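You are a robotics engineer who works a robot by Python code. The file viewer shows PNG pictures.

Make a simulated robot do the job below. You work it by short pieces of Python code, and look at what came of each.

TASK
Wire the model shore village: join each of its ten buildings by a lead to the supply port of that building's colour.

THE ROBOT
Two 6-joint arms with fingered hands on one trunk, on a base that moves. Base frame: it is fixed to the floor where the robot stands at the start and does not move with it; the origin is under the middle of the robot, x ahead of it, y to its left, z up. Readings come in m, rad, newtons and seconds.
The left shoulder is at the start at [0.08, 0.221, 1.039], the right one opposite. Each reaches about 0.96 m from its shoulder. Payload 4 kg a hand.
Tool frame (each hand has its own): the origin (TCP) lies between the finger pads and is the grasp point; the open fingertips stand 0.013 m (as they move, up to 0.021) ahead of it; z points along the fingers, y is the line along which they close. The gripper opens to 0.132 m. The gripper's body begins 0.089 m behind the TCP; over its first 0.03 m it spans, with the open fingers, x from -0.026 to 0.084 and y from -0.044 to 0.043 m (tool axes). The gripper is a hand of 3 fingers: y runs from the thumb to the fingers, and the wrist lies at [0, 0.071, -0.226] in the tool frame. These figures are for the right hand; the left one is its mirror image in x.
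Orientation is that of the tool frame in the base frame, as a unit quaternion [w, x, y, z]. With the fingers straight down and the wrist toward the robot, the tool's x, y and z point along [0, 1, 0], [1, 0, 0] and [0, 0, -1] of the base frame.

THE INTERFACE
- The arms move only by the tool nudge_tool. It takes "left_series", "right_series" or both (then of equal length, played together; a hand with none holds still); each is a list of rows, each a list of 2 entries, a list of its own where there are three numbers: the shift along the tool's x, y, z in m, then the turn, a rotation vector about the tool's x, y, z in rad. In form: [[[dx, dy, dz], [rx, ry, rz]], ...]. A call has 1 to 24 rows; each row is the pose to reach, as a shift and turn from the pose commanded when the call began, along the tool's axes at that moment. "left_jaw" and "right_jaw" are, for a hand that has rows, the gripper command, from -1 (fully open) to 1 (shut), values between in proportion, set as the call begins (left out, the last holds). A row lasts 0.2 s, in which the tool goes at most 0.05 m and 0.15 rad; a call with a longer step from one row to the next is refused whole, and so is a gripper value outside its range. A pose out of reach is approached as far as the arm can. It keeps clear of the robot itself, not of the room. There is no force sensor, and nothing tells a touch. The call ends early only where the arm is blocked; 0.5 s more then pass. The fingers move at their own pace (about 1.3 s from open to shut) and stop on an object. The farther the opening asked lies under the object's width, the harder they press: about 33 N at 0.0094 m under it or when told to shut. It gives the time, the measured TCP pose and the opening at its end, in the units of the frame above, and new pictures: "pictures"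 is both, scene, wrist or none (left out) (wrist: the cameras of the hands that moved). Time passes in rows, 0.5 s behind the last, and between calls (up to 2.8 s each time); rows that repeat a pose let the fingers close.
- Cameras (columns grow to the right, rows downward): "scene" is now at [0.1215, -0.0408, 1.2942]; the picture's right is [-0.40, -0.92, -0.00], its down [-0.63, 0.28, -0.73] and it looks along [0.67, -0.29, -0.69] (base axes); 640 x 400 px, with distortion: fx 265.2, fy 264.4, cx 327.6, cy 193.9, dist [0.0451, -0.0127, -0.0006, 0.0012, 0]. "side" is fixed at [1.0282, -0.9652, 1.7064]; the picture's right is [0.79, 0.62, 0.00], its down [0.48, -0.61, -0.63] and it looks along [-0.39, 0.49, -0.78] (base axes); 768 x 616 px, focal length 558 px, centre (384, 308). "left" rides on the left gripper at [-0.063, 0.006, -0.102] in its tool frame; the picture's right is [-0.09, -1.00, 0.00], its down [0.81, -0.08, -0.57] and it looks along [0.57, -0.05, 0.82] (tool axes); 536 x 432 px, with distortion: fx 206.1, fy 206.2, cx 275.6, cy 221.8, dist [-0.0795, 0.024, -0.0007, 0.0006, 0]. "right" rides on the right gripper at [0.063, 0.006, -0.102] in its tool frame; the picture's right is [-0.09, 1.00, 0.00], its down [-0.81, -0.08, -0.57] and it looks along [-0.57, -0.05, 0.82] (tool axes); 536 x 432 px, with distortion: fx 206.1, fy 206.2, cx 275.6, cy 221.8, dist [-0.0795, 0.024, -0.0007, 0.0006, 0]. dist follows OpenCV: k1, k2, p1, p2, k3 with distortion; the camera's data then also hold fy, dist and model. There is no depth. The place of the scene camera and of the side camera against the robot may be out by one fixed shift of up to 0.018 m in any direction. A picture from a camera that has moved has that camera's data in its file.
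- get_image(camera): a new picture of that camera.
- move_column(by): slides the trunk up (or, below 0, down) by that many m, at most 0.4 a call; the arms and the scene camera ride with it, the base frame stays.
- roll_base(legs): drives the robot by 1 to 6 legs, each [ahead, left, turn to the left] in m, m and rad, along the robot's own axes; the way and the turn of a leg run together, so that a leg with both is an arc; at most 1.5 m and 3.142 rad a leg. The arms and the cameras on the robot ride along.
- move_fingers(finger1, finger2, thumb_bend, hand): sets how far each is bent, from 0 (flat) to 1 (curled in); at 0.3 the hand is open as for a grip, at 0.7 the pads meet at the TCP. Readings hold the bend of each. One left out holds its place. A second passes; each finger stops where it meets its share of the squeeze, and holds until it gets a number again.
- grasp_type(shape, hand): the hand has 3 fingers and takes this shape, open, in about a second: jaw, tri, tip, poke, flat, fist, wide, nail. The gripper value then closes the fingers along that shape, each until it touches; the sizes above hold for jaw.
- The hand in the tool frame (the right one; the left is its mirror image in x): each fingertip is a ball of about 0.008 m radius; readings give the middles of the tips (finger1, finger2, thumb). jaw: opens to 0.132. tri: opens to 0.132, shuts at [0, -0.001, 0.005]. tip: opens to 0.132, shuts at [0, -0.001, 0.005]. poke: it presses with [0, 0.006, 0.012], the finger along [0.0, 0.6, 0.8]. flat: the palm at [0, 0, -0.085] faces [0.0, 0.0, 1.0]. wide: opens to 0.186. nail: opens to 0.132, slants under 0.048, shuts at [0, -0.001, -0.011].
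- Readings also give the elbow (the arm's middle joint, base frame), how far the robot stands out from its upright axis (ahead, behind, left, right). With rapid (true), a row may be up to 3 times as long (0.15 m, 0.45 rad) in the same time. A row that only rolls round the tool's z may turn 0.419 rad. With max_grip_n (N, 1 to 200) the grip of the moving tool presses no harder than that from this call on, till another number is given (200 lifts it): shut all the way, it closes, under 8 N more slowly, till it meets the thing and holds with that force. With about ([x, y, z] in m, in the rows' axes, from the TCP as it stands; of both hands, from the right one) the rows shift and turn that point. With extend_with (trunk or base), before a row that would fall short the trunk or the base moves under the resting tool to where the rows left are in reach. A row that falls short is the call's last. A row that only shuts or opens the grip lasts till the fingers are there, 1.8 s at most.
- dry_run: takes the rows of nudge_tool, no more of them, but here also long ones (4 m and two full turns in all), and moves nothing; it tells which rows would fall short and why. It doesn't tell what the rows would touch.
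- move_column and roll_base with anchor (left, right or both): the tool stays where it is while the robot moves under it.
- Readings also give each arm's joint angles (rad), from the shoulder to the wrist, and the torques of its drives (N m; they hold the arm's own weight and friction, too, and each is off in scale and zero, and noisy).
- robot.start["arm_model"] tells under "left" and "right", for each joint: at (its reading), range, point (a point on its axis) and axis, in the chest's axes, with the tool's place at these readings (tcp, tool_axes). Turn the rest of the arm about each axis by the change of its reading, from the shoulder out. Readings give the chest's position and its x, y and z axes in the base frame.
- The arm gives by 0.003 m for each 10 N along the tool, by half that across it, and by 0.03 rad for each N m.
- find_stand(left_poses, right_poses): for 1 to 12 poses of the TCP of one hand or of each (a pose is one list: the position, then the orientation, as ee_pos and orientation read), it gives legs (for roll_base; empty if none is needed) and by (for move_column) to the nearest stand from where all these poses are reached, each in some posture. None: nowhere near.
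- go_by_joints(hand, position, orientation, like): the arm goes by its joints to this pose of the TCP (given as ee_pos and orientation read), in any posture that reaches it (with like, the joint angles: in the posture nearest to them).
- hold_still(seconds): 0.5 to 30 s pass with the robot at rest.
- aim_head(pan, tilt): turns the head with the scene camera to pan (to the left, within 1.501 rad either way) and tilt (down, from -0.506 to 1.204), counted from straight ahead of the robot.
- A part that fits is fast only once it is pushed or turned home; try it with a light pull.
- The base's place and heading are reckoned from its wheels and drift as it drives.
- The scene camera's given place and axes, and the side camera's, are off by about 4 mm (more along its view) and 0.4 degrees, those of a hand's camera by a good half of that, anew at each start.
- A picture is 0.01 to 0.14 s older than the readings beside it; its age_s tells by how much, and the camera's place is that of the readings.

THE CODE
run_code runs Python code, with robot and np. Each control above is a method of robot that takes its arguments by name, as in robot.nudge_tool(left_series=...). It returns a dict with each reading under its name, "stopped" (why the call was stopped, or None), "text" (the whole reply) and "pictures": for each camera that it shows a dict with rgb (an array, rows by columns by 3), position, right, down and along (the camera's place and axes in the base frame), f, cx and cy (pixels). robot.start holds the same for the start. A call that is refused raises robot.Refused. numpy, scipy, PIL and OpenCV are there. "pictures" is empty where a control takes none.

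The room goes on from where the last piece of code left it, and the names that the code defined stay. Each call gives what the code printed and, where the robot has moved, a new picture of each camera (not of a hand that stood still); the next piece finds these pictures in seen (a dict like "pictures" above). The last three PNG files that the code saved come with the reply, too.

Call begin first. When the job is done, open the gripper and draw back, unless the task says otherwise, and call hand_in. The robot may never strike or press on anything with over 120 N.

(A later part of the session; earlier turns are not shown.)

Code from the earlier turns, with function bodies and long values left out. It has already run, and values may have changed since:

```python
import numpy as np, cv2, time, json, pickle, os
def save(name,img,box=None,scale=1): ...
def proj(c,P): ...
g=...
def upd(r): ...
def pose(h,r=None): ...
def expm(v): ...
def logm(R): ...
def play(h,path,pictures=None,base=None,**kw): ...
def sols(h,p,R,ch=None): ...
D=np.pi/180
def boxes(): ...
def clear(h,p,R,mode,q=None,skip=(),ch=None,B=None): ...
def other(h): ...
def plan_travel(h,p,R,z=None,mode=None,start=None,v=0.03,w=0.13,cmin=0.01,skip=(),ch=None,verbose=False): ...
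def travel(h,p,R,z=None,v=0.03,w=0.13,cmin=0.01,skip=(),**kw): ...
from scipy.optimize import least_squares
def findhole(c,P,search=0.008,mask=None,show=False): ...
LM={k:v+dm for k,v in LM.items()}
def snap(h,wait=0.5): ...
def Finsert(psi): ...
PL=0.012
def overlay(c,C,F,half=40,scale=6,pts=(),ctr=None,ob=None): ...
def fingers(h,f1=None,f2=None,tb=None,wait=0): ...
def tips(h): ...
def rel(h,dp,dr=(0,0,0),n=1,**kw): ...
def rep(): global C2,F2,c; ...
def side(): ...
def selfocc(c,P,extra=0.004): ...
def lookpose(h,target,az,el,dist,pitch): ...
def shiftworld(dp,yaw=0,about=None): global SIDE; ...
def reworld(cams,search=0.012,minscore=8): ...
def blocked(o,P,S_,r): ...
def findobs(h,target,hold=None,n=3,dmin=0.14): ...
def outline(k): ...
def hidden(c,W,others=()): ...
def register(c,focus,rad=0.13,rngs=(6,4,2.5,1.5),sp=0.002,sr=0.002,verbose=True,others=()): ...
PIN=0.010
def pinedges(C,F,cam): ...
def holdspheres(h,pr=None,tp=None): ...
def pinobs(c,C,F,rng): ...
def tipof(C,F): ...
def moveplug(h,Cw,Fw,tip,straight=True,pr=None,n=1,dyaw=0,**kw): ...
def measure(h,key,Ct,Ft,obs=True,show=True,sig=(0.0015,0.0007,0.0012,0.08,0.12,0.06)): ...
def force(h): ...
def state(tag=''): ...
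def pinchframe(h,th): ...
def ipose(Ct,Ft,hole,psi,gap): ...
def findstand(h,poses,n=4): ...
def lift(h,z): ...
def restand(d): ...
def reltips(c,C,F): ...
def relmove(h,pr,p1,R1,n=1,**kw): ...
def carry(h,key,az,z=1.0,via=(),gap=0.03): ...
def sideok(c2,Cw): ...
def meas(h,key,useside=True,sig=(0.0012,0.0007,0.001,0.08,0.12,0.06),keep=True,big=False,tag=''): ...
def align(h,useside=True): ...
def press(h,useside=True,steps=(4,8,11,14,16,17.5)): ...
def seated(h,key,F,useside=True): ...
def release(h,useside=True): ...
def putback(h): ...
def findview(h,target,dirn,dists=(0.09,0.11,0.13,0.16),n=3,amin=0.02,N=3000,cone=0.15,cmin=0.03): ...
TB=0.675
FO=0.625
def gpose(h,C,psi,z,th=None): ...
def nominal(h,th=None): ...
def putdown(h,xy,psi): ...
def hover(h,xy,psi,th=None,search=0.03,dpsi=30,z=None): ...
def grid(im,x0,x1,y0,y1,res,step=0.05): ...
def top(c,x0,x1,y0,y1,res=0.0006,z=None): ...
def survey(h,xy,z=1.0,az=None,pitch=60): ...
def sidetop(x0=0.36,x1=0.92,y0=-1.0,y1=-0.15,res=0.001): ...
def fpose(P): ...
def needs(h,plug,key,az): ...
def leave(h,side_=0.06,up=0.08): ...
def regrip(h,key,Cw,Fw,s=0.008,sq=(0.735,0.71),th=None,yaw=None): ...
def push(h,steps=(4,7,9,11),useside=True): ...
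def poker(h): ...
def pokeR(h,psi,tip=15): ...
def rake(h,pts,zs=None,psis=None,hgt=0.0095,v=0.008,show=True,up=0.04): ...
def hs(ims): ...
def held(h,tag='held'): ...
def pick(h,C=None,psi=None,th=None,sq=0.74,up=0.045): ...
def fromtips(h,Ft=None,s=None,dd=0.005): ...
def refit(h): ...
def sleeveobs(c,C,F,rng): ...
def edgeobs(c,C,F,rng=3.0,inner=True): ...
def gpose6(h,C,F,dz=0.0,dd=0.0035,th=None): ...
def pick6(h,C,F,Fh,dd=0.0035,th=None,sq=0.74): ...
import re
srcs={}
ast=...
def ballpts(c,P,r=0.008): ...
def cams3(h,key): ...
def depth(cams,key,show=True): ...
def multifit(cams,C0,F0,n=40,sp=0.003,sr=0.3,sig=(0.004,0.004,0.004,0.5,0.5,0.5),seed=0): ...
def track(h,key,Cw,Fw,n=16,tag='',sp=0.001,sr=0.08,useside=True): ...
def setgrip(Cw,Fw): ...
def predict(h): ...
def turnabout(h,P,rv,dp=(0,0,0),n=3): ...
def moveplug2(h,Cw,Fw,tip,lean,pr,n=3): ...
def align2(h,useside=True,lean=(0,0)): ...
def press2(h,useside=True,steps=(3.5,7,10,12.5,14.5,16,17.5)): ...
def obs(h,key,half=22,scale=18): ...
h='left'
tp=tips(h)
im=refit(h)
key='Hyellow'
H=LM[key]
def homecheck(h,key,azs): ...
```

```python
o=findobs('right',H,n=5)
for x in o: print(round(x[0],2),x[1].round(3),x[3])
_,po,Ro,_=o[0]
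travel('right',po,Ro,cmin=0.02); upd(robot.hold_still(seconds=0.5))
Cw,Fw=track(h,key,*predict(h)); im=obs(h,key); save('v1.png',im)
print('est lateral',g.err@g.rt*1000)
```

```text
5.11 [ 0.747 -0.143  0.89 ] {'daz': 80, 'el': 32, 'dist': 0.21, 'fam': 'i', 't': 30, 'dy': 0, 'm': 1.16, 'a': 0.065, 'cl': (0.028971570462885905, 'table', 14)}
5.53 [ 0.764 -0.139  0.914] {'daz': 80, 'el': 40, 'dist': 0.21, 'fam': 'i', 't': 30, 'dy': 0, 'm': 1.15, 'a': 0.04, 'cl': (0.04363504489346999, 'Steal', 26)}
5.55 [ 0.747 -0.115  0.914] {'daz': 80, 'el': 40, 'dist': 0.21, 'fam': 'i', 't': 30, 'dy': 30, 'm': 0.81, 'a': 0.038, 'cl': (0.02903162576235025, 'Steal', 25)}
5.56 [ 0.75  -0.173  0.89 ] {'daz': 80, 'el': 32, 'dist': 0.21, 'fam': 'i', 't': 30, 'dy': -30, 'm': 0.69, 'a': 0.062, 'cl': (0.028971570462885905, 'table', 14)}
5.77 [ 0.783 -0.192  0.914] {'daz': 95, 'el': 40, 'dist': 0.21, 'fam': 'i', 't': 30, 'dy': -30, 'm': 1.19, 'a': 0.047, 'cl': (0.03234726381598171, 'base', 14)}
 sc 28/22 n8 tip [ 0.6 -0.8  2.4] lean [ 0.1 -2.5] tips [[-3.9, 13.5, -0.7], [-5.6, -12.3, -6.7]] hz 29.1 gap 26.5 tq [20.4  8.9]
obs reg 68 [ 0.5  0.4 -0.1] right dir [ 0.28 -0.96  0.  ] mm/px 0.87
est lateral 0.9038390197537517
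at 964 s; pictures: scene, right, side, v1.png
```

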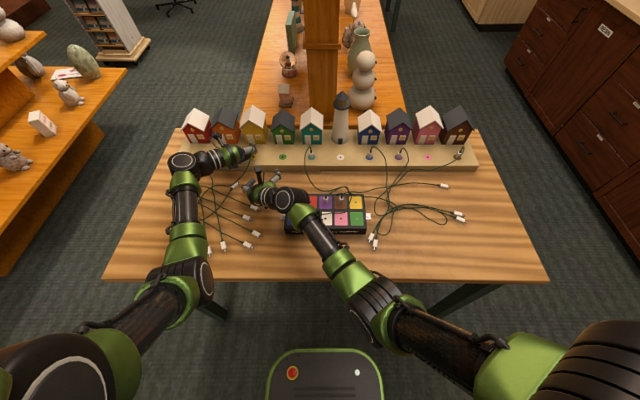

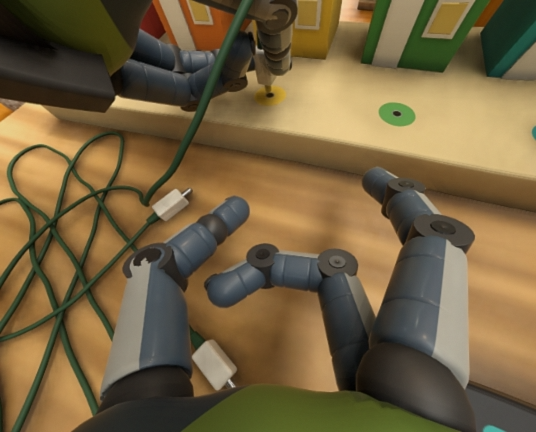

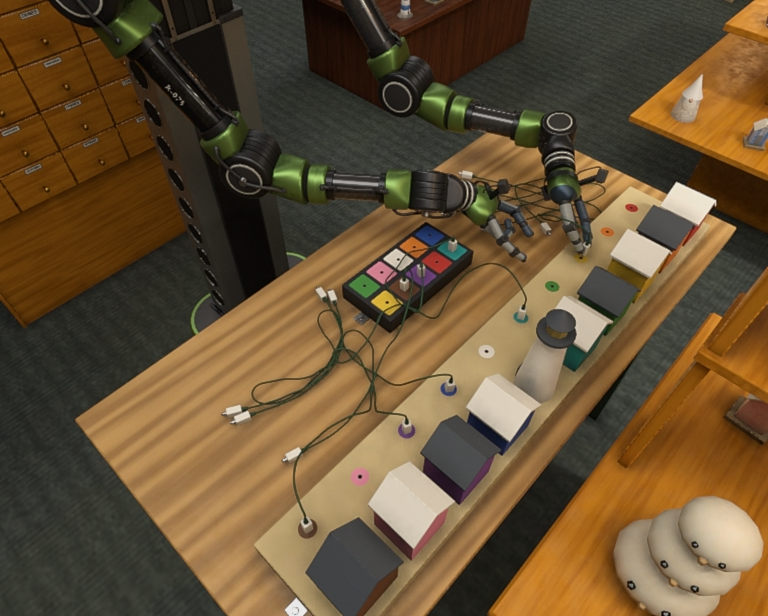

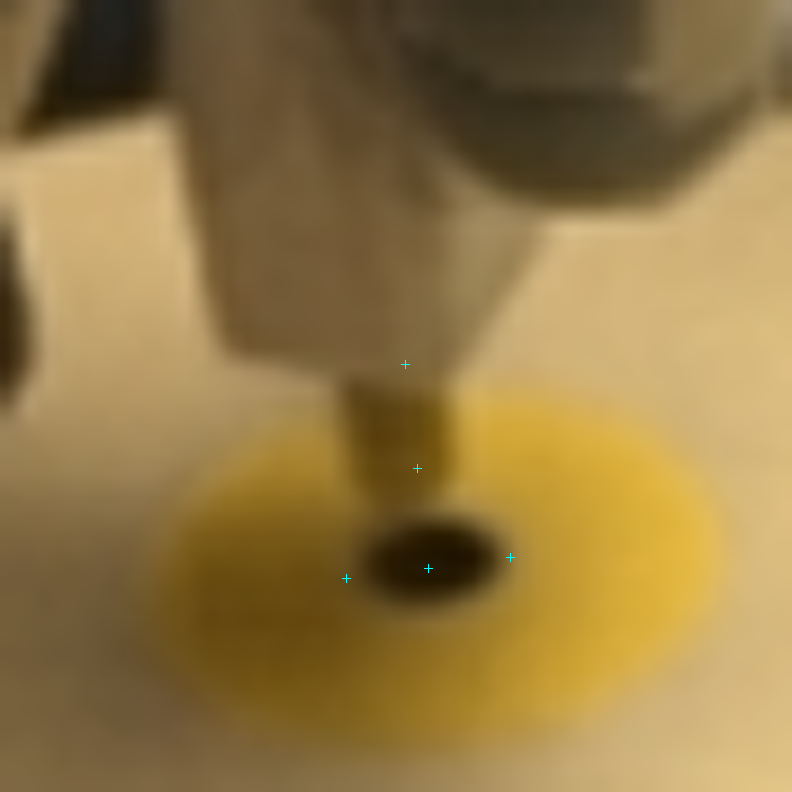

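```python
import glob
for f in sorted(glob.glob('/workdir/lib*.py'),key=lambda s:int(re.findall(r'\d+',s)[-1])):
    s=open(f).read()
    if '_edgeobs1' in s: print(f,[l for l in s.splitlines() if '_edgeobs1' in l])
for i in range(30):
    try: s=open(f'/workdir/lib{i}.py').read()
    except: continue
    for n in ast.parse(s).body:
        if isinstance(n,ast.FunctionDef) and n.name in('edgeobs','plugedges','holdspheres','sleeveobs'): last=(i,n.name); print('#',i); print(ast.get_source_segment(s,n))
```

```text
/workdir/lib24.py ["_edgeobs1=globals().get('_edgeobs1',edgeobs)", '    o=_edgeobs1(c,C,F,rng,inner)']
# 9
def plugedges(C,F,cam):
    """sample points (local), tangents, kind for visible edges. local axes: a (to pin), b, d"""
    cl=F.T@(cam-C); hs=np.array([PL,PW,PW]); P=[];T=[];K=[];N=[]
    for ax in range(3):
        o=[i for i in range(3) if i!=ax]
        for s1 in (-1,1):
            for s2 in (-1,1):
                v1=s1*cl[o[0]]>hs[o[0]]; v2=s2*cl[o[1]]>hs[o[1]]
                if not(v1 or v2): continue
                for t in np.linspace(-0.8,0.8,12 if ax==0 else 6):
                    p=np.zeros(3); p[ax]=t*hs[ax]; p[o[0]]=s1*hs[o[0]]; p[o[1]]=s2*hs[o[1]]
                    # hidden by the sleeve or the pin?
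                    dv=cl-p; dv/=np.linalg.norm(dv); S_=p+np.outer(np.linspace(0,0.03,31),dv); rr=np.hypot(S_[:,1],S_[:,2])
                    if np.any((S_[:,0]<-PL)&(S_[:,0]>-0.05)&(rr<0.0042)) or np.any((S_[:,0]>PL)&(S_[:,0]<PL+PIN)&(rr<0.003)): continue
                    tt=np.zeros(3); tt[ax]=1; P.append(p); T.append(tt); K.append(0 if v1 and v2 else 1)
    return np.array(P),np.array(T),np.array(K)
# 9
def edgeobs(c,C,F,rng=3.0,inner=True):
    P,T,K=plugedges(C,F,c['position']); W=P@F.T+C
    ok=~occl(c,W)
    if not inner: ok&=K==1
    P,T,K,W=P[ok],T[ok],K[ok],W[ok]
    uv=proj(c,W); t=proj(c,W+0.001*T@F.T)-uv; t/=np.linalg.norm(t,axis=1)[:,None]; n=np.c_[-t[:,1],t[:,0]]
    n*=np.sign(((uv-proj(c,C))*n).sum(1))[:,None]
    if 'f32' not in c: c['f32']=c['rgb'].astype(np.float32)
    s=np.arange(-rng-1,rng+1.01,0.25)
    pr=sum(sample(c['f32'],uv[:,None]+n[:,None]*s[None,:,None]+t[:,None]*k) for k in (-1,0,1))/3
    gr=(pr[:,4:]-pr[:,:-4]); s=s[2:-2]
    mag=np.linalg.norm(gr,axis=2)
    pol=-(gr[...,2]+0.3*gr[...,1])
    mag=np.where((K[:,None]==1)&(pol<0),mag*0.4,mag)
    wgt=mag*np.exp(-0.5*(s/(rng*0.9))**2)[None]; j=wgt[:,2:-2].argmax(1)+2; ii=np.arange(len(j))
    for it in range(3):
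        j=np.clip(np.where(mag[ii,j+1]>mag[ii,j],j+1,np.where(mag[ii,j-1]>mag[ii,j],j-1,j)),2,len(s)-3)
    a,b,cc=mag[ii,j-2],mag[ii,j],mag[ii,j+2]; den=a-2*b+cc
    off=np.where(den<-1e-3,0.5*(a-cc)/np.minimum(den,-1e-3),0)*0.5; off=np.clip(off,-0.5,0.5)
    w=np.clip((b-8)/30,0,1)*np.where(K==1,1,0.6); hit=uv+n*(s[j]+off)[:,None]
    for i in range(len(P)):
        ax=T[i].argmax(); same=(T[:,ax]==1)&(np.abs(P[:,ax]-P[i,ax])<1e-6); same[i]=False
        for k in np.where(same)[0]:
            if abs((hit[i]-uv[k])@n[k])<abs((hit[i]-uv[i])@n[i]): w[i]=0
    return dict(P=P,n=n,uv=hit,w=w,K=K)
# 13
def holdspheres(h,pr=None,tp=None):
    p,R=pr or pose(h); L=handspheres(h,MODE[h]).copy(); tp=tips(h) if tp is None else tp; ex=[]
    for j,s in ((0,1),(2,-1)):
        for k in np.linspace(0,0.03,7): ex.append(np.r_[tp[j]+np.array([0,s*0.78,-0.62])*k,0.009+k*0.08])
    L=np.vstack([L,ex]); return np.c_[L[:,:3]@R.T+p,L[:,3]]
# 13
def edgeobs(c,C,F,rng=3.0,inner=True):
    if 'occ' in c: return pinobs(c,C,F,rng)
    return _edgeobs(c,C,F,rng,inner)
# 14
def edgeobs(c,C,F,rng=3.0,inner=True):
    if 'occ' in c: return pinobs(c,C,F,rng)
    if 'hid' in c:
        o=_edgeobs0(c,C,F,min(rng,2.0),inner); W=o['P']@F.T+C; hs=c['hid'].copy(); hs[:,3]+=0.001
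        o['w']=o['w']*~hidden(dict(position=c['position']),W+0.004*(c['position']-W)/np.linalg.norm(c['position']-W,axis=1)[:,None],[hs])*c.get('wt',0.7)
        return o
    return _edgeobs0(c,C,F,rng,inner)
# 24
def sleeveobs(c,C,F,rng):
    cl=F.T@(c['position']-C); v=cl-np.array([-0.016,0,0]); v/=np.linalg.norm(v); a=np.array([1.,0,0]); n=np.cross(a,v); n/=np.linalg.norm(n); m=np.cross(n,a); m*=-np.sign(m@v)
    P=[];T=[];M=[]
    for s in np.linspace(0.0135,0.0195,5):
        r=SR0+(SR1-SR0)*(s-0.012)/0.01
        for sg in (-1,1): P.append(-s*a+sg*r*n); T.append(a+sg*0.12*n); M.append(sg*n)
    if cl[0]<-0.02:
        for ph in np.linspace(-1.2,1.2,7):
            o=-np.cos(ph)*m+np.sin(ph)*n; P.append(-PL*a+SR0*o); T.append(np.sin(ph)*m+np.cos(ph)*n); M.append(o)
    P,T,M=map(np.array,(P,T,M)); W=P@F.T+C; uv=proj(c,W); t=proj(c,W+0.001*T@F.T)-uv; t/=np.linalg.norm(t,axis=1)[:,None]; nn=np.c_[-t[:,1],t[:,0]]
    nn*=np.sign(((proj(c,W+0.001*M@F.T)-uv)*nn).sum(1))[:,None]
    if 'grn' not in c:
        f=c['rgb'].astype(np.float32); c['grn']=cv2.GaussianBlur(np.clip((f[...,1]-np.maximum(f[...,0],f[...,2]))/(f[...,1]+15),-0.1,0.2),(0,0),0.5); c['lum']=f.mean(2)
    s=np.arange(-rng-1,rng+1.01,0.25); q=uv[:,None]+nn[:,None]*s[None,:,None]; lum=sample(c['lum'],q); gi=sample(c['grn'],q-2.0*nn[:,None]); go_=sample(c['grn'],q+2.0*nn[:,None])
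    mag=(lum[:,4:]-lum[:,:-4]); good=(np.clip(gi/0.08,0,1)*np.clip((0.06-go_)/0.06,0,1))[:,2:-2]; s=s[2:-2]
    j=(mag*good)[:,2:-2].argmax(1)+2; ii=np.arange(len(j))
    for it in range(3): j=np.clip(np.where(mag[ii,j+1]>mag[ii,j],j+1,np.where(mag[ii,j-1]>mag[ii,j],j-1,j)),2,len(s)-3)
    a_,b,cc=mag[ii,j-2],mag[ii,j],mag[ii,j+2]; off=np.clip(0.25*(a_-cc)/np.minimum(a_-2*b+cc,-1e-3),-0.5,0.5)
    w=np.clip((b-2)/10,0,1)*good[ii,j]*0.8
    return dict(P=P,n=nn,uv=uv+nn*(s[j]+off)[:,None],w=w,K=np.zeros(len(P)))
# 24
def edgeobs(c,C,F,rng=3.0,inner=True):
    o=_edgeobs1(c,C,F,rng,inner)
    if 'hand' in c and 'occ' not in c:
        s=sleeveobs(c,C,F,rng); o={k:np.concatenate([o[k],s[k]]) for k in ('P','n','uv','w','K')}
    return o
at 964 s; pictures: none, as the robot has not moved
```

```python
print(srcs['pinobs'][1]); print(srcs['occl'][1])
def obscam(h,key,c2):
    oh=other(h); co=snap(oh,wait=0); hsph=holdspheres(h,c2['pose'])
    co2=register(co,key,verbose=False,others=[hsph],rngs=(6,4,2.5,1.5),sp=0.004); g.co=co2
    b={k:v for k,v in co2.items() if k not in('hand','pose','tips')}; b['hid']=hsph; b['wt']=1.0
    pn=dict(co2); pn['occ']=hsph
    return b,pn
c2=g.c2; b,pn=obscam(h,key,c2); s2=side(); s2['hid']=sideok(c2,H)
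for cams in ([c2,s2],[c2,b],[c2,s2,b],[c2,s2,b,pn],[c2,b,pn]):
    res=multifit(cams,g.Cw,g.Fw,n=12,sp=0.001,sr=0.08,sig=(0.003,0.002,0.002,0.3,0.3,0.3))
    print(len(cams),[(round(r[0],1),((tipof(r[1],r[2])-H)*1000).round(1).tolist(),(r[2][:2,0]/D).round(1).tolist()) for r in res[:3]],[round(o['w'].sum(),1) for o in res[0][3]['ob']])
save('v1.png',hs([overlay(g.co,res[0][1],res[0][2],35,10,pts=[H]),overlay(c2,res[0][1],res[0][2],40,9,pts=[H])]))
```

```text
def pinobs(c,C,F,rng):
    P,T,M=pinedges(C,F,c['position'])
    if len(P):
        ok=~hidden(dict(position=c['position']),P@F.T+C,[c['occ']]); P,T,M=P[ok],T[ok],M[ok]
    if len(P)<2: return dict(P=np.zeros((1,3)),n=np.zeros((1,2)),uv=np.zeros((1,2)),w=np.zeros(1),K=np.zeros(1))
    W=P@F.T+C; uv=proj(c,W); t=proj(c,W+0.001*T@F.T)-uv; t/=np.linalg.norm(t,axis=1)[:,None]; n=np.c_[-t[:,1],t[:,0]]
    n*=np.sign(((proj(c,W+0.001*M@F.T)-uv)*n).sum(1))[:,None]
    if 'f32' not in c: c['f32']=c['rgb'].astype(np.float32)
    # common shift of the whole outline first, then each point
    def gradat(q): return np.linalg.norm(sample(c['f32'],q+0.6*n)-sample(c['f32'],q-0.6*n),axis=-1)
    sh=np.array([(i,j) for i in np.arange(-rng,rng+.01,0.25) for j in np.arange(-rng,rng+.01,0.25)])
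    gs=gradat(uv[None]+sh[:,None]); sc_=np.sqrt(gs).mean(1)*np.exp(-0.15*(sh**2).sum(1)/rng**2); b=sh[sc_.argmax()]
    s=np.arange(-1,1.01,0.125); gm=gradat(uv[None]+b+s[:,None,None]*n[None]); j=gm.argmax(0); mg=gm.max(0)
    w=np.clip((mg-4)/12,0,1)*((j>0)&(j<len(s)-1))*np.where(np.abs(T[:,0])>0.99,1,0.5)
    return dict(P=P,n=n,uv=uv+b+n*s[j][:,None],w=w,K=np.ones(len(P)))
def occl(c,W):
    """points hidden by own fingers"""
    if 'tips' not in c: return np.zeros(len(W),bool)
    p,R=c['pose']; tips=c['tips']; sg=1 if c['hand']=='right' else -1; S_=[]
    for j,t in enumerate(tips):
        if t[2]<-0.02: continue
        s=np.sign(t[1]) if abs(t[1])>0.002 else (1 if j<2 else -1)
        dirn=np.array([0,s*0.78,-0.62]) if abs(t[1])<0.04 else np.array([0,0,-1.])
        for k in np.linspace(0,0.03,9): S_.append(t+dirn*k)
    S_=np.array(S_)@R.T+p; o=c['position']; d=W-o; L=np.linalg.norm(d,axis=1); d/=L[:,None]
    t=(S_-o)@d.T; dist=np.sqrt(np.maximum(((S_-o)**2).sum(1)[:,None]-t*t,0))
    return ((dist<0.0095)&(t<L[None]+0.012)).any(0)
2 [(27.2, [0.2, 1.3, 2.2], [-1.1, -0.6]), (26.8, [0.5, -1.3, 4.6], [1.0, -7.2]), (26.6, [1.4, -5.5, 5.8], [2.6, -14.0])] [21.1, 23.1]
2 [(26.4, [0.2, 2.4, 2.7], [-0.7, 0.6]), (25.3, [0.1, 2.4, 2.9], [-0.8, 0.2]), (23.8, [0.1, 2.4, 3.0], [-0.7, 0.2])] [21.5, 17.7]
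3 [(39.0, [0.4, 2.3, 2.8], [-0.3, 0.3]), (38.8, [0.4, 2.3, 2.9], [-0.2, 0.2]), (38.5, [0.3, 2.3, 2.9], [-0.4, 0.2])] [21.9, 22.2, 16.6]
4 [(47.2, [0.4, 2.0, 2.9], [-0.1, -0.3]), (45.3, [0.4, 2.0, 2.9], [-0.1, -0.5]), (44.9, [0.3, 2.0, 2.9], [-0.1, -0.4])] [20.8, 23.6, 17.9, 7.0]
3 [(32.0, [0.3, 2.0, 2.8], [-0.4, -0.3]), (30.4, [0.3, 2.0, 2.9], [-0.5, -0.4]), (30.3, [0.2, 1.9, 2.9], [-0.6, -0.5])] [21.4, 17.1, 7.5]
at 964 s; pictures: v1.png
```

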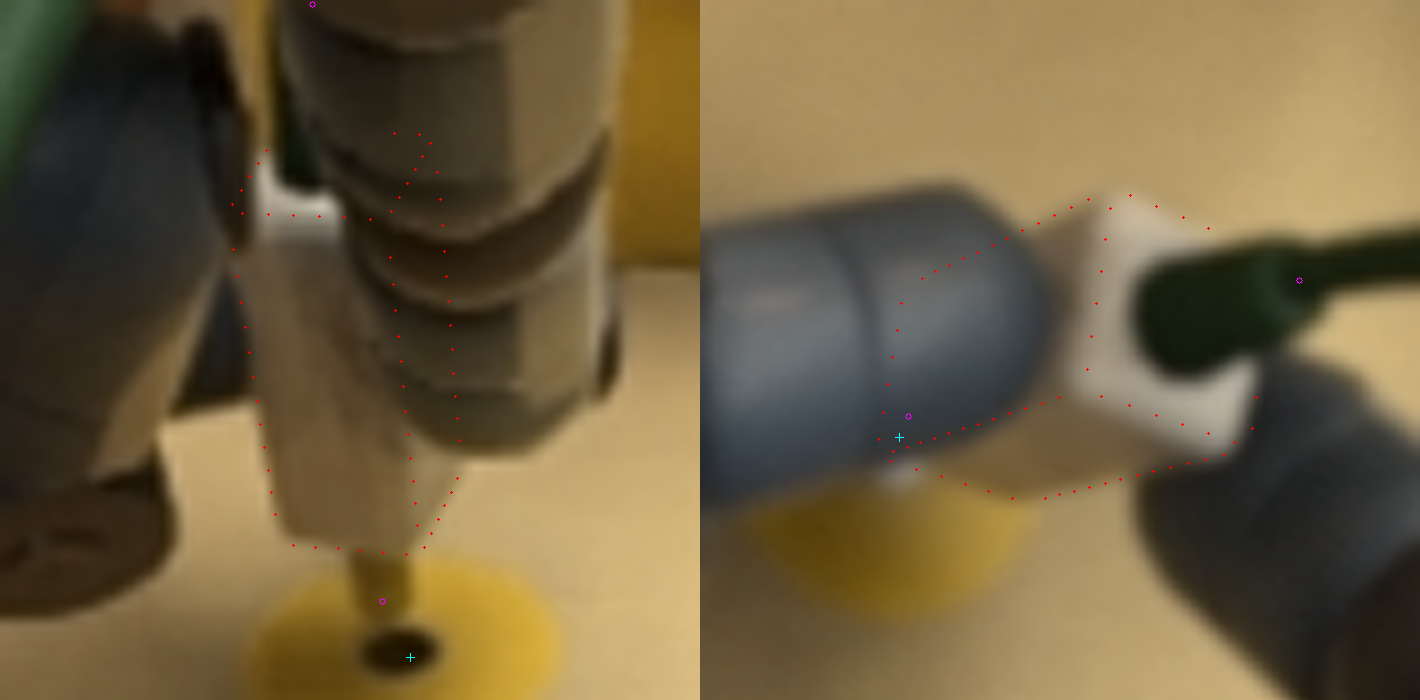

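```python
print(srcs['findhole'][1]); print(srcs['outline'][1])
for i in range(3):
    co=snap('right',wait=0); hsph=holdspheres(h,c2['pose'])
    co2=register(co,key,verbose=True,others=[hsph],rngs=(6,4,2.5,1.5),sp=0.004); o=findhole(co2,H,0.003); print(((o['P']-H)*1000).round(2),o['score'])
im=overlay(co2,H,None,30,12,pts=list(outline(key)[0])+[H]); save('v1.png',im)
```

```text
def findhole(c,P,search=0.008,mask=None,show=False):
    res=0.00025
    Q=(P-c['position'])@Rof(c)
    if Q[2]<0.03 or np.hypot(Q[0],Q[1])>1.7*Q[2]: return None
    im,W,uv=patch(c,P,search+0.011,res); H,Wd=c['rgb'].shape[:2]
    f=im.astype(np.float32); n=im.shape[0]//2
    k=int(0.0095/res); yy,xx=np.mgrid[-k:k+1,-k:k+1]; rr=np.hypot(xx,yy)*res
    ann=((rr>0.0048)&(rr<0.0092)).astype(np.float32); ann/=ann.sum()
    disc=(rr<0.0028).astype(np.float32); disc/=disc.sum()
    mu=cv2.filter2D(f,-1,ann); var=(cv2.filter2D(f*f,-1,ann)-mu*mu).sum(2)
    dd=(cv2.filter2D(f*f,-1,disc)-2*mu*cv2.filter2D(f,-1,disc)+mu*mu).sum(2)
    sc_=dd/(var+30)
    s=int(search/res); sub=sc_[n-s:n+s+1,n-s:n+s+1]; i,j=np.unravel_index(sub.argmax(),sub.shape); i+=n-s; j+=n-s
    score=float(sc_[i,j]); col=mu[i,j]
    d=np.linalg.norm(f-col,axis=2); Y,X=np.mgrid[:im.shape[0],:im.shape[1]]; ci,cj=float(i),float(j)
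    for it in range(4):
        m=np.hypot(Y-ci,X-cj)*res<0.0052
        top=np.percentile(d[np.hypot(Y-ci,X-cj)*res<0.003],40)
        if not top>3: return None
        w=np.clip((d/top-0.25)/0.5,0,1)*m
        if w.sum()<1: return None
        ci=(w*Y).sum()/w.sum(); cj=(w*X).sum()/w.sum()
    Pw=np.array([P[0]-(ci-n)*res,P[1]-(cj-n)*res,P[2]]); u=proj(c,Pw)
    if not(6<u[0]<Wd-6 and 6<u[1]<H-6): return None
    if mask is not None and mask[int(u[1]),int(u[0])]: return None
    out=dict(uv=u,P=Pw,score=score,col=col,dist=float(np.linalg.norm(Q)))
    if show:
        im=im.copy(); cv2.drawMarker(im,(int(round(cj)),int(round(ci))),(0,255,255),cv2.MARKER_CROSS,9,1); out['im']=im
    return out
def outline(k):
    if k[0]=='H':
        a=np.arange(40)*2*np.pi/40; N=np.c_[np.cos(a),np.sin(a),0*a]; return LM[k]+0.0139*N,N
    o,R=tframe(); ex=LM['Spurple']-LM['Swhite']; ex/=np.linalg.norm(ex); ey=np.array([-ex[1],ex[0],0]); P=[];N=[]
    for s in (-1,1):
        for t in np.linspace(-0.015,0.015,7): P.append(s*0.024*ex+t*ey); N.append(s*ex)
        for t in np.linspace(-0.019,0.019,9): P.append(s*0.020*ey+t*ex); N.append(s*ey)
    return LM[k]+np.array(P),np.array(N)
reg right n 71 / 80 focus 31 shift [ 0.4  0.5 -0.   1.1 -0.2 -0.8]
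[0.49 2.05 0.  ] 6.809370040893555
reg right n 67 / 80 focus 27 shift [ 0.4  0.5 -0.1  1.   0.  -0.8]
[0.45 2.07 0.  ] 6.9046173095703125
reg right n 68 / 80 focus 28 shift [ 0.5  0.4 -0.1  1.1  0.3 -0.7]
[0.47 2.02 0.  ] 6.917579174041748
at 964 s; pictures: v1.png
```

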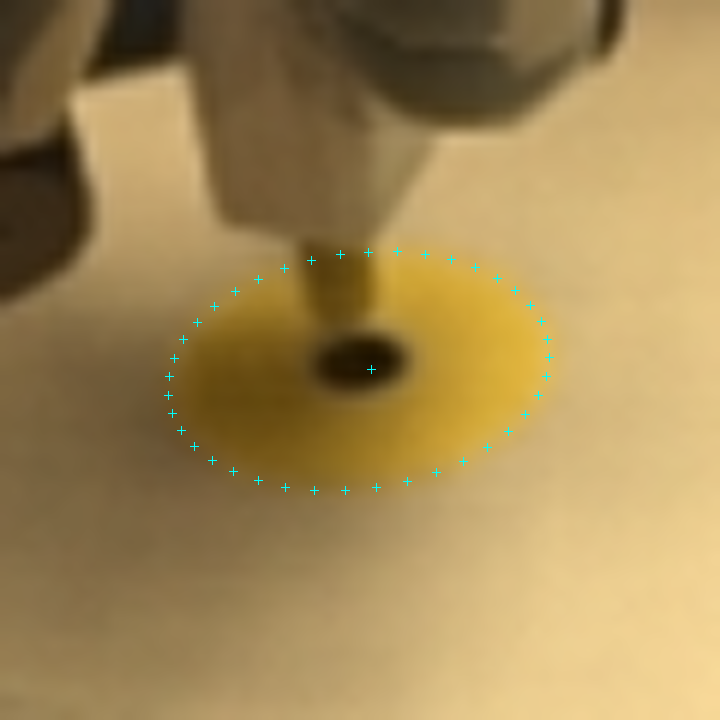

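```python
src='''
def obscam(h,key,c2):
    oh=other(h); co=snap(oh,wait=0); hsph=holdspheres(h,c2['pose'])
    co2=register(co,key,verbose=False,others=[hsph],rngs=(6,4,2.5,1.5),sp=0.004); g.co=co2
    b={k:v for k,v in co2.items() if k not in('hand','pose','tips')}; b['hid']=hsph; b['wt']=1.0
    pn=dict(co2); pn['occ']=hsph
    return b,pn
def track(h,key,Cw,Fw,n=14,tag='',sp=0.001,sr=0.08,useside=True):
    H=LM[key]; c2=register(snap(h),key,verbose=False); s2=side(); s2['hid']=sideok(c2,H); pp,RR=c2['pose']; cams=[c2,s2] if useside else [c2]
    uo=getattr(g,'useobs',False)
    if uo:
        b,pn=obscam(h,key,c2); cams=cams+[b]+([pn] if (tipof(Cw,Fw)-H)[2]>0.0005 else [])
    res=multifit(cams,Cw,Fw,n=n,sp=sp,sr=sr,sig=(0.003,0.002,0.002,0.3,0.3,0.3)); k=[r for r in res if r[0]>res[0][0]-2.0]
    Cw=np.mean([r[1] for r in k],0); Fw=res[0][2]@expm(np.mean([logm(res[0][2].T@r[2]) for r in k],0))
    tp=tips(h); tw=tp@RR.T+pp; ws=[int(o['w'].sum()) for o in res[0][3]['ob']]
    print(tag,'sc %.0f'%res[0][0],ws,'n%d'%len(k),'tip',((tipof(Cw,Fw)-H)*1000).round(1),'lean',(Fw[:2,0]/D).round(1),'tips',(((tw-Cw)@Fw)*1000)[[0,2]].round(1).tolist(),'hz %.1f'%((tw[[0,2],2].mean()-H[2])*1000),'gap %.1f'%(1000*np.linalg.norm(tp[0]-tp[2])),'tq',np.array(g.r[h+'_joint torques'])[[1,3]].round(1))
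    g.im=np.vstack([overlay(c2,Cw,Fw,40,4,pts=[H]),overlay(g.co,Cw,Fw,32,5,pts=[H]) if uo else overlay(s2,Cw,Fw,16,10,pts=[H])]); g.c2=c2; g.Cw,g.Fw=Cw,Fw; g.hz=tw[[0,2],2].mean()-H[2]; g.err=tipof(Cw,Fw)-H; g.ws=ws
    return Cw,Fw
def fine(h,useside=True,z=0.002):
    key=g.key
    for it in range(4):
        Cw,Fw=track(h,key,*predict(h),useside=useside); setgrip(Cw,Fw); e=g.err
        if np.linalg.norm(e[:2])<0.0006 and e[2]<0.0035 or it==3: break
        rel(h,[-e[0],-e[1],z-e[2]],n=2)
    return np.linalg.norm(e[:2])<0.001
def watch(h,key,k=0):
    oh=other(h); o=findobs(oh,LM[key],n=6)
    for x in o[k:]:
        path,kk=plan_travel(oh,x[1],x[2],cmin=0.02)
        if path: print('watch',x[3]); play(oh,path); g.useobs=True; upd(robot.hold_still(seconds=0.5)); return True
    print('no observer pose'); g.useobs=False; return False
'''
open('/workdir/lib28.py','w').write(src); exec(src)
g.useobs=True; H=LM[key]
if fine(h): ok=press2(h); print(ok)
else: save('m.png',g.im)
```

```text
sc 48 [23, 22, 17, 7] n2 tip [0.2 0.9 2.9] lean [-0.2 -0.6] tips [[-2.8, 12.8, -0.7], [-5.4, -13.1, -6.2]] hz 29.0 gap 26.5 tq [20.3  9. ]
 sc 46 [22, 24, 15, 7] n10 tip [-0.7 -1.   2. ] lean [-0.1 -0.1] tips [[-3.0, 12.8, -1.3], [-5.8, -13.3, -5.6]] hz 28.4 gap 26.5 tq [20.3  9.2]
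 sc 48 [23, 25, 15, 7] n13 tip [-0.3 -0.   1.6] lean [ 0.2 -0.4] tips [[-3.0, 12.7, -1.1], [-5.7, -13.3, -5.8]] hz 27.9 gap 26.5 tq [20.4  8.8]
 3.5 sc 38 [22, 22, 15] n11 tip [-0.6 -0.  -1.3] lean [-0.4  0.1] tips [[-4.1, 13.2, -1.4], [-5.2, -12.7, -6.0]] hz 25.4 gap 26.3 tq [18.6  7.8]
NOT IN
False
at 968 s; pictures: scene, left, side, m.png
```

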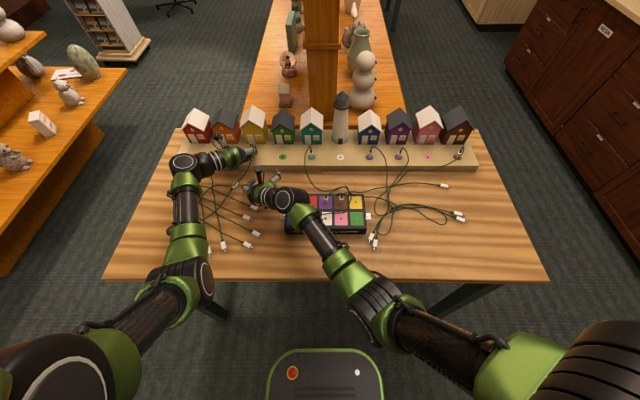

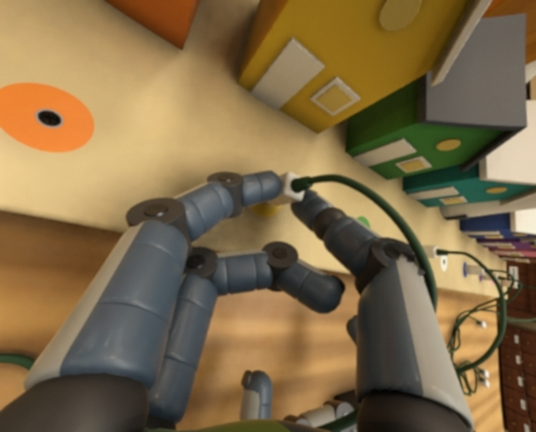

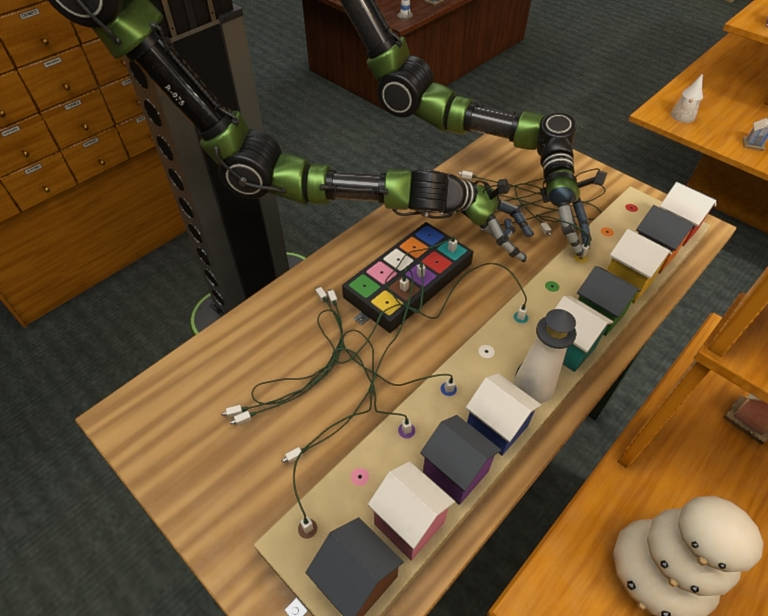

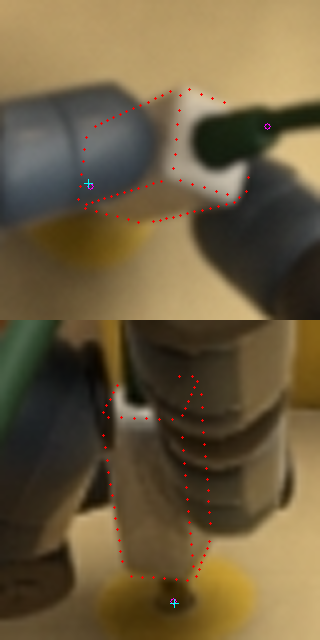

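```python
src='''
def press2(h,useside=True,steps=(3.5,7,10,12.5,14.5,16,17.5,19),resume=False):
    key=g.key; ims=[]; ok=False
    if resume: done=g.pressed; z0=g.z0; e=None
    else: e=g.err; z0=g.z0=g.hz-e[2]; done=0
    for dep in steps:
        if dep<=done: continue
        rel(h,[-e[0],-e[1],-e[2]-dep/1000] if done==0 else [0,0,-(dep-done)/1000],n=3 if done==0 else 2); done=dep
        C0,F0=predict(h); Cw,Fw=track(h,key,C0,F0,tag='%4.1f'%dep,useside=useside); setgrip(Cw,Fw); ims.append(g.im); dz=(g.hz-z0)*1000
        if np.linalg.norm(Fw[:2,0])>8.5*D or (dep<4 and g.err[2]>-0.0007) or (dep==7 and g.err[2]>-0.0024): print('NOT IN'); break
        if dz-g.err[2]*1000<-4.5: print('SLIPPING'); break
        if g.err[2]<-0.0084 and dep>=12: ok=True; break
    g.pressed=done; g.dz=dz; g.m=dict(F=Fw); save('m.png',np.hstack(ims[-4:])); return ok
'''
open('/workdir/lib28.py','a').write(src); exec(src)
g.z0=g.hz-g.dz/1000
ok=press2(h,resume=True); print(ok)
```

```text
7.0 sc 39 [20, 24, 13] n13 tip [-0.2 -1.7 -2.3] lean [ 2.  -4.3] tips [[-3.6, 12.4, -3.0], [-4.1, -13.4, -2.7]] hz 23.3 gap 25.8 tq [17.3  7.1]
NOT IN
False
at 969 s; pictures: scene, side, m.png
```

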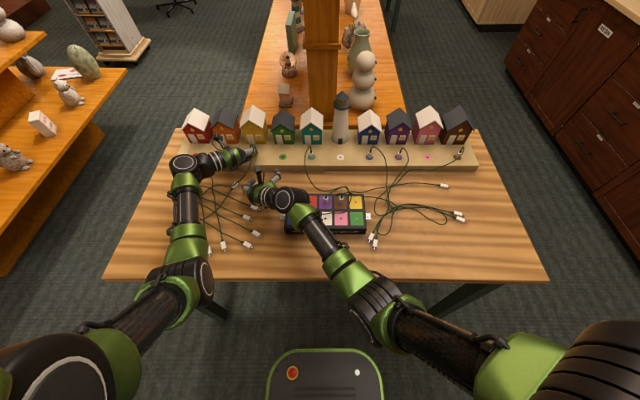

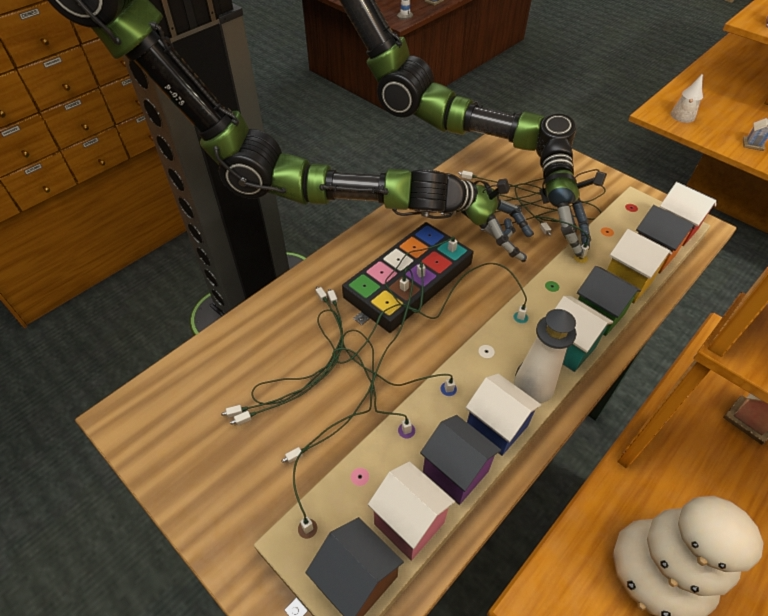

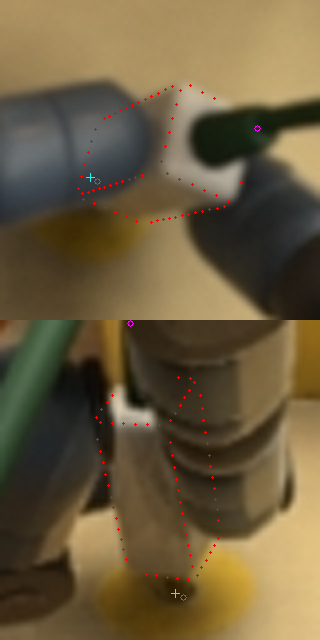

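```python
src='''
def trackin(h,key,Cw,Fw,tag='',useside=True):
    """pose of a plug whose pin is in the socket: free are depth, yaw and lean about the pin"""
    H=LM[key]; c2=register(snap(h),key,verbose=False); s2=side(); s2['hid']=sideok(c2,H); pp,RR=c2['pose']; cams=[c2,s2] if useside else [c2]
    uo=getattr(g,'useobs',False)
    if uo: cams=cams+[obscam(h,key,c2)[0]]
    res=[]; yaw0=np.arctan2(Fw[1,2],Fw[0,2]); z0=(tipof(Cw,Fw)-H)[2]; l0=Fw[:2,0].copy()
    def mk(x):
        t=np.array([x[2],x[3],-1.]); t/=np.linalg.norm(t); F=Finsert(x[1]); F=expm(np.cross(F[:,0],t))@F
        return H+[x[4],x[5],x[0]]-F[:,0]*(PL+PIN),F
    for dz,dy in ((0,0),(0.002,0),(-0.002,0),(0,0.15),(0,-0.15),(0.004,0)):
        x=np.array([z0+dz,yaw0+dy,l0[0],l0[1],0,0]); x0=np.array([z0,yaw0,l0[0],l0[1],0,0])
        for rng in (4,3,2,1.5):
            ob=[edgeobs(c,*mk(x),rng) for c in cams]
            def f(x):
                C,F=mk(x); out=[]
                for c,o in zip(cams,ob):
                    e=((proj(c,o['P']@F.T+C)-o['uv'])*o['n']).sum(1)/0.4; out.append(np.sign(e)*np.sqrt(2*np.log1p(e*e/2))*o['w'])
                return np.r_[np.concatenate(out),(x-x0)/[0.003,0.08,0.06,0.06,0.0004,0.0004]]
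            x=least_squares(f,x,x_scale=[0.001,0.05,0.05,0.05,0.001,0.001]).x
        C,F=mk(x); sc=0
        for c,o in zip(cams,ob):
            e=((proj(c,o['P']@F.T+C)-o['uv'])*o['n']).sum(1); sc+=(o['w']*np.exp(-e*e/0.5)).sum()
        res.append((sc-0.25*(((x-x0)/[0.003,0.08,0.06,0.06,0.0004,0.0004])**2).sum(),x))
    res.sort(key=lambda r:-r[0]); k=[r[1] for r in res if r[0]>res[0][0]-1.5]; Cw,Fw=mk(np.mean(k,0)); tp=tips(h); tw=tp@RR.T+pp
    print(tag,'sc %.0f'%res[0][0],'n%d'%len(k),'tip',((tipof(Cw,Fw)-H)*1000).round(1),'lean',(Fw[:2,0]/D).round(1),'yaw %.0f'%(np.arctan2(Fw[1,2],Fw[0,2])/D),'tips',(((tw-Cw)@Fw)*1000)[[0,2]].round(1).tolist(),'hz %.1f'%((tw[[0,2],2].mean()-H[2])*1000),'gap %.1f'%(1000*np.linalg.norm(tp[0]-tp[2])),'tq',np.array(g.r[h+'_joint torques'])[[1,3]].round(1))
    g.im=np.vstack([overlay(c2,Cw,Fw,40,4,pts=[H]),overlay(g.co,Cw,Fw,32,5,pts=[H]) if uo else overlay(s2,Cw,Fw,16,10,pts=[H])]); g.c2=c2; g.Cw,g.Fw=Cw,Fw; g.hz=tw[[0,2],2].mean()-H[2]; g.err=tipof(Cw,Fw)-H
    return Cw,Fw
def press2(h,useside=True,steps=(3.5,7,10,12.5,14.5,16,17.5,19),resume=False):
    key=g.key; ims=[]; ok=False
    if resume: done=g.pressed; z0=g.z0; e=None
    else: e=g.err; z0=g.z0=g.hz-e[2]; done=0
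    for dep in steps:
        if dep<=done: continue
        rel(h,[-e[0],-e[1],-e[2]-dep/1000] if done==0 else [0,0,-(dep-done)/1000],n=3 if done==0 else 2); done=dep
        C0,F0=predict(h); Cw,Fw=trackin(h,key,C0,F0,tag='%4.1f'%dep,useside=useside); setgrip(Cw,Fw); ims.append(g.im); dz=(g.hz-z0)*1000
        if np.linalg.norm(Fw[:2,0])>8.5*D or (dep<4 and dz>-0.7) or (dep==7 and max(dz,g.err[2]*1000)>-2.3): print('NOT IN'); break
        if dz-g.err[2]*1000<-4.5: print('SLIPPING'); break
        if g.err[2]<-0.0082 and dz<-7.8 and dep>=12: ok=True; break
    g.pressed=done; g.dz=dz; g.m=dict(F=Fw); save('m.png',np.hstack(ims[-4:])); return ok
'''
open('/workdir/lib29.py','w').write(src); exec(src)
H=LM[key]
for yaw in (-25,-15,-5):
    F=Finsert(yaw*D); Cw,Fw=trackin(h,key,H+[0,0,-0.0033]-F[:,0]*(PL+PIN),F)
```

```text
sc 32 n5 tip [ 0.  -0.4 -2.1] lean [ 2.1 -0.9] yaw -19 tips [[-2.8, 11.8, -5.2], [-4.7, -13.6, -1.1]] hz 23.6 gap 25.8 tq [17.6  6.9]
 sc 36 n6 tip [-0.  -0.5 -2.3] lean [ 2.1 -1.5] yaw -9 tips [[-3.1, 12.4, -3.0], [-4.8, -13.4, -3.1]] hz 23.4 gap 25.8 tq [17.9  7. ]
 sc 39 n6 tip [ 0.  -0.3 -2.4] lean [ 2.3 -1.6] yaw -5 tips [[-3.1, 12.4, -2.1], [-4.8, -13.3, -4.1]] hz 23.4 gap 25.8 tq [18.   7.2]
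at 971 s; pictures: scene, side
```

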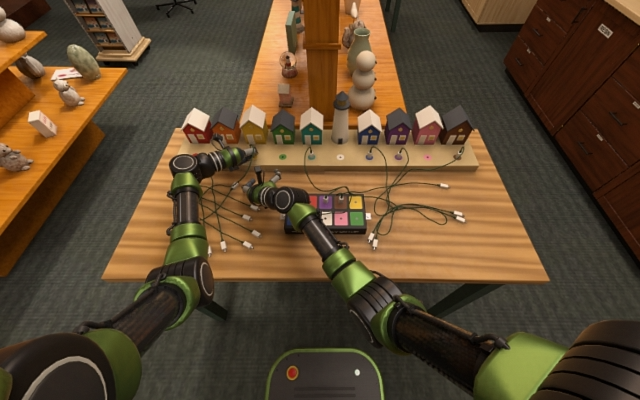

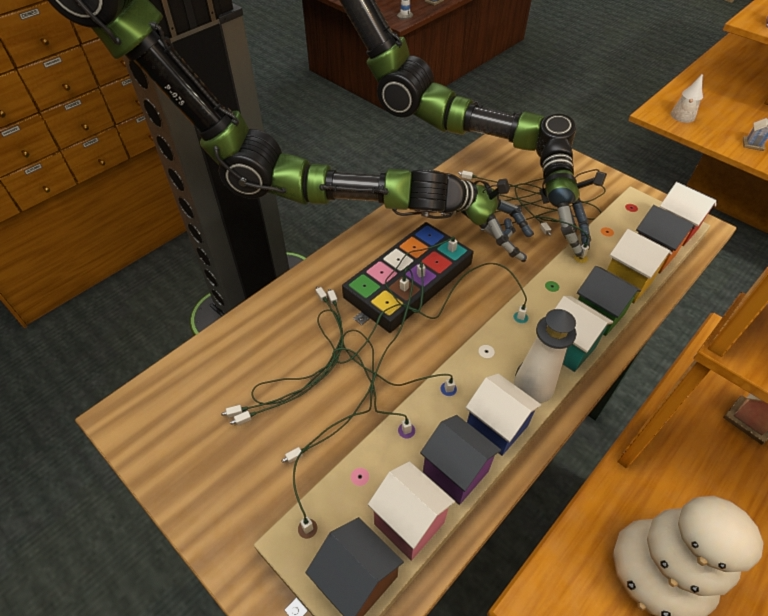

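```python
setgrip(Cw,Fw); ok=press2(h,resume=True); print(ok)
```

```text
10.0 sc 36 n6 tip [-0.2 -0.1 -4. ] lean [0.6 0.3] yaw -4 tips [[-3.0, 12.5, -1.3], [-3.7, -12.4, -4.0]] hz 21.4 gap 25.1 tq [16.7  5.8]
12.5 sc 34 n3 tip [-0.1 -0.1 -4.6] lean [-0.1  1.6] yaw -9 tips [[0.6, 12.6, -1.5], [-0.6, -12.4, -2.0]] hz 17.4 gap 25.1 tq [17.5  7.3]
14.5 sc 37 n6 tip [-0.4 -0.1 -4.3] lean [1.6 1.6] yaw -10 tips [[1.5, 13.4, -1.8], [0.2, -11.6, -1.9]] hz 16.8 gap 25.1 tq [16.6  6.3]
SLIPPING
False
at 975 s; pictures: scene, left, side, m.png
```

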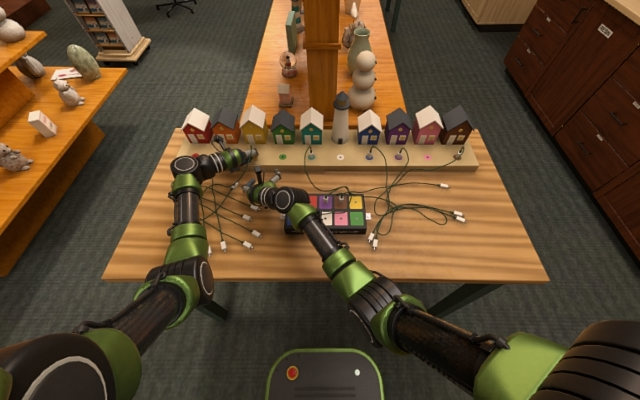

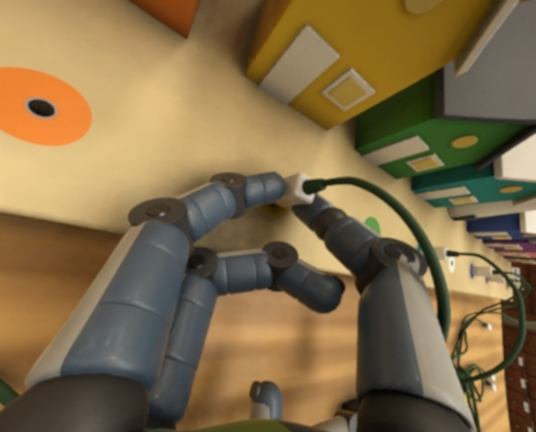

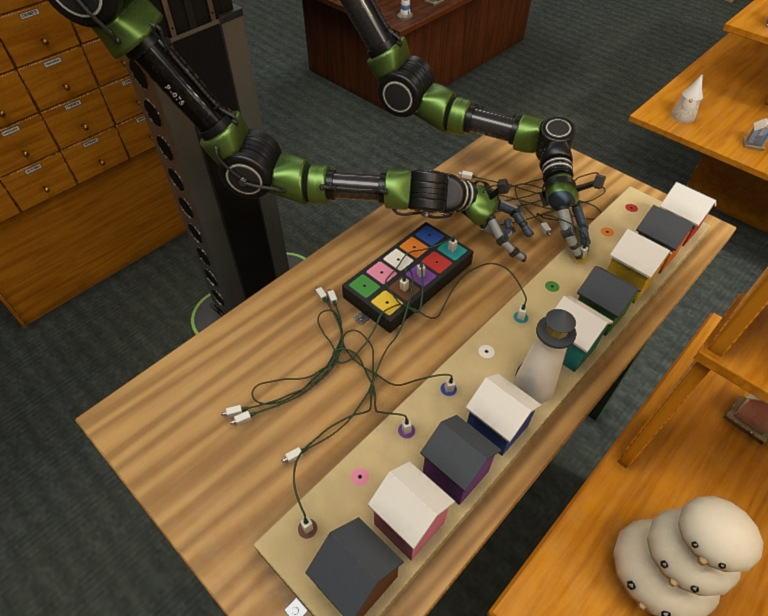

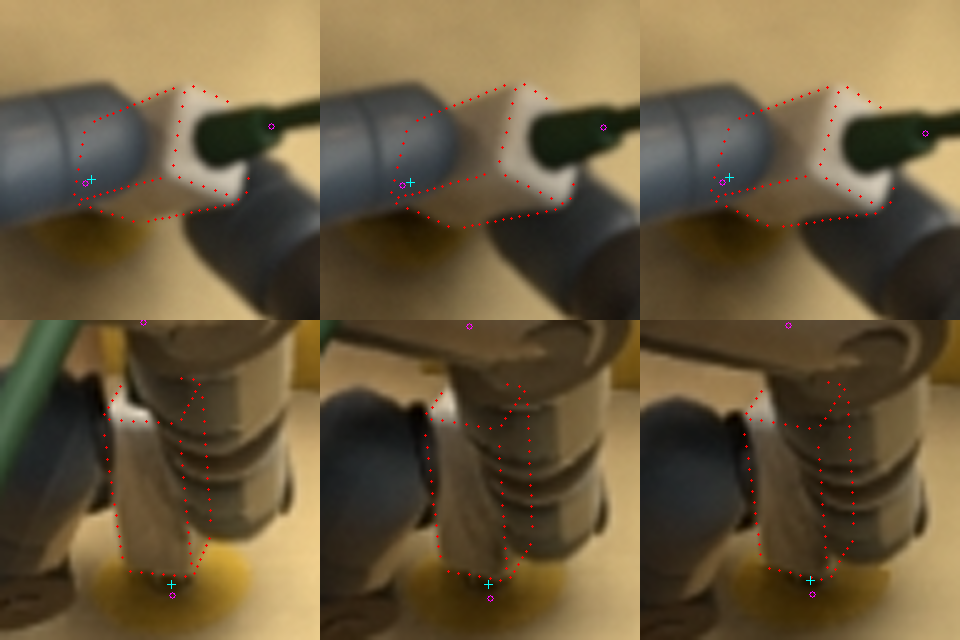

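```python
src='''
def regrip2(h,key,az=None,s=0.0075,dd=0.0012,sq=0.745,unload=None,useside=True):
    sb=1 if h=='right' else -1; H=LM[key]
    if unload is None: unload=max(0,(g.pressed+g.dz)/1000+0.0005)
    if unload>0: rel(h,[0,0,unload],n=2)
    b=g.r[h+'_bend']
    if b[0]>0.66: fingers(h,min(b[0]-0.04,0.68),None,min(b[2]-0.035,0.64))
    Cw,Fw=trackin(h,key,g.Cw,g.Fw,tag='loose',useside=useside); rel(h,[0,0,max(0.0,Cw[2]+s-H[2]-g.hz)+0.002],n=2); fingers(h,FO+0.01,None,0.64)
    yaw=np.arctan2(Fw[1,2],Fw[0,2]) if az is None else az; Ct,Ft=nominal(h); F=Finsert(yaw); R=F@Ft.T; th0=np.array([0,-0.014,0.0037])
    P=lambda b_:np.array([H[0],H[1],Cw[2]])+F@[-s,sb*b_,-dd]
    relmove(h,g.c2['pose'][:0]+(pose(h)[0]+g.c2['shift'][:3],pose(h)[1]),P(0.0165)-R@th0,R,n=4); fingers(h,FO+0.01,None,TB)
    for it in range(3):
        c2=register(snap(h),key,verbose=False); pp,RR=c2['pose']; e=P(0.0134 if it else 0.0145)-(pp+RR@tips(h)[2]); print('thumb err',(F.T@e*1000).round(1))
        if it and np.linalg.norm(e)<0.0008: break
        rel(h,e,n=2)
    fingers(h,sq,None,None,wait=0.5); g.key=key; g.az=yaw
    Cw,Fw=trackin(h,key,Cw,Finsert(np.arctan2(Fw[1,2],Fw[0,2])),tag='regrip',useside=useside); setgrip(Cw,Fw); g.z0=g.hz-g.err[2]; g.pressed=-g.err[2]*1000; g.dz=g.err[2]*1000; save('m.png',g.im)
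'''
open('/workdir/lib29.py','a').write(src); exec(src)
regrip2(h,key,az=-8*D)
```

```text
loose sc 35 n6 tip [-0.1  0.4 -4.2] lean [1.9 2.6] yaw -14 tips [[6.6, 18.3, -1.1], [-4.6, -15.3, -1.8]] hz 16.9 gap 35.4 tq [20.8  9. ]
thumb err [ 1.2  1.3 -1.2]
thumb err [-0.4  1.7  0.5]
thumb err [ 1.  -0.4  0.6]
regrip sc 30 n2 tip [-0.2  0.1 -0.8] lean [5.7 7.3] yaw -11 tips [[-5.0, 12.6, 2.6], [-6.3, -12.4, 4.3]] hz 26.8 gap 25.2 tq [18.2  8.7]
at 991 s; pictures: scene, left, side, m.png
```

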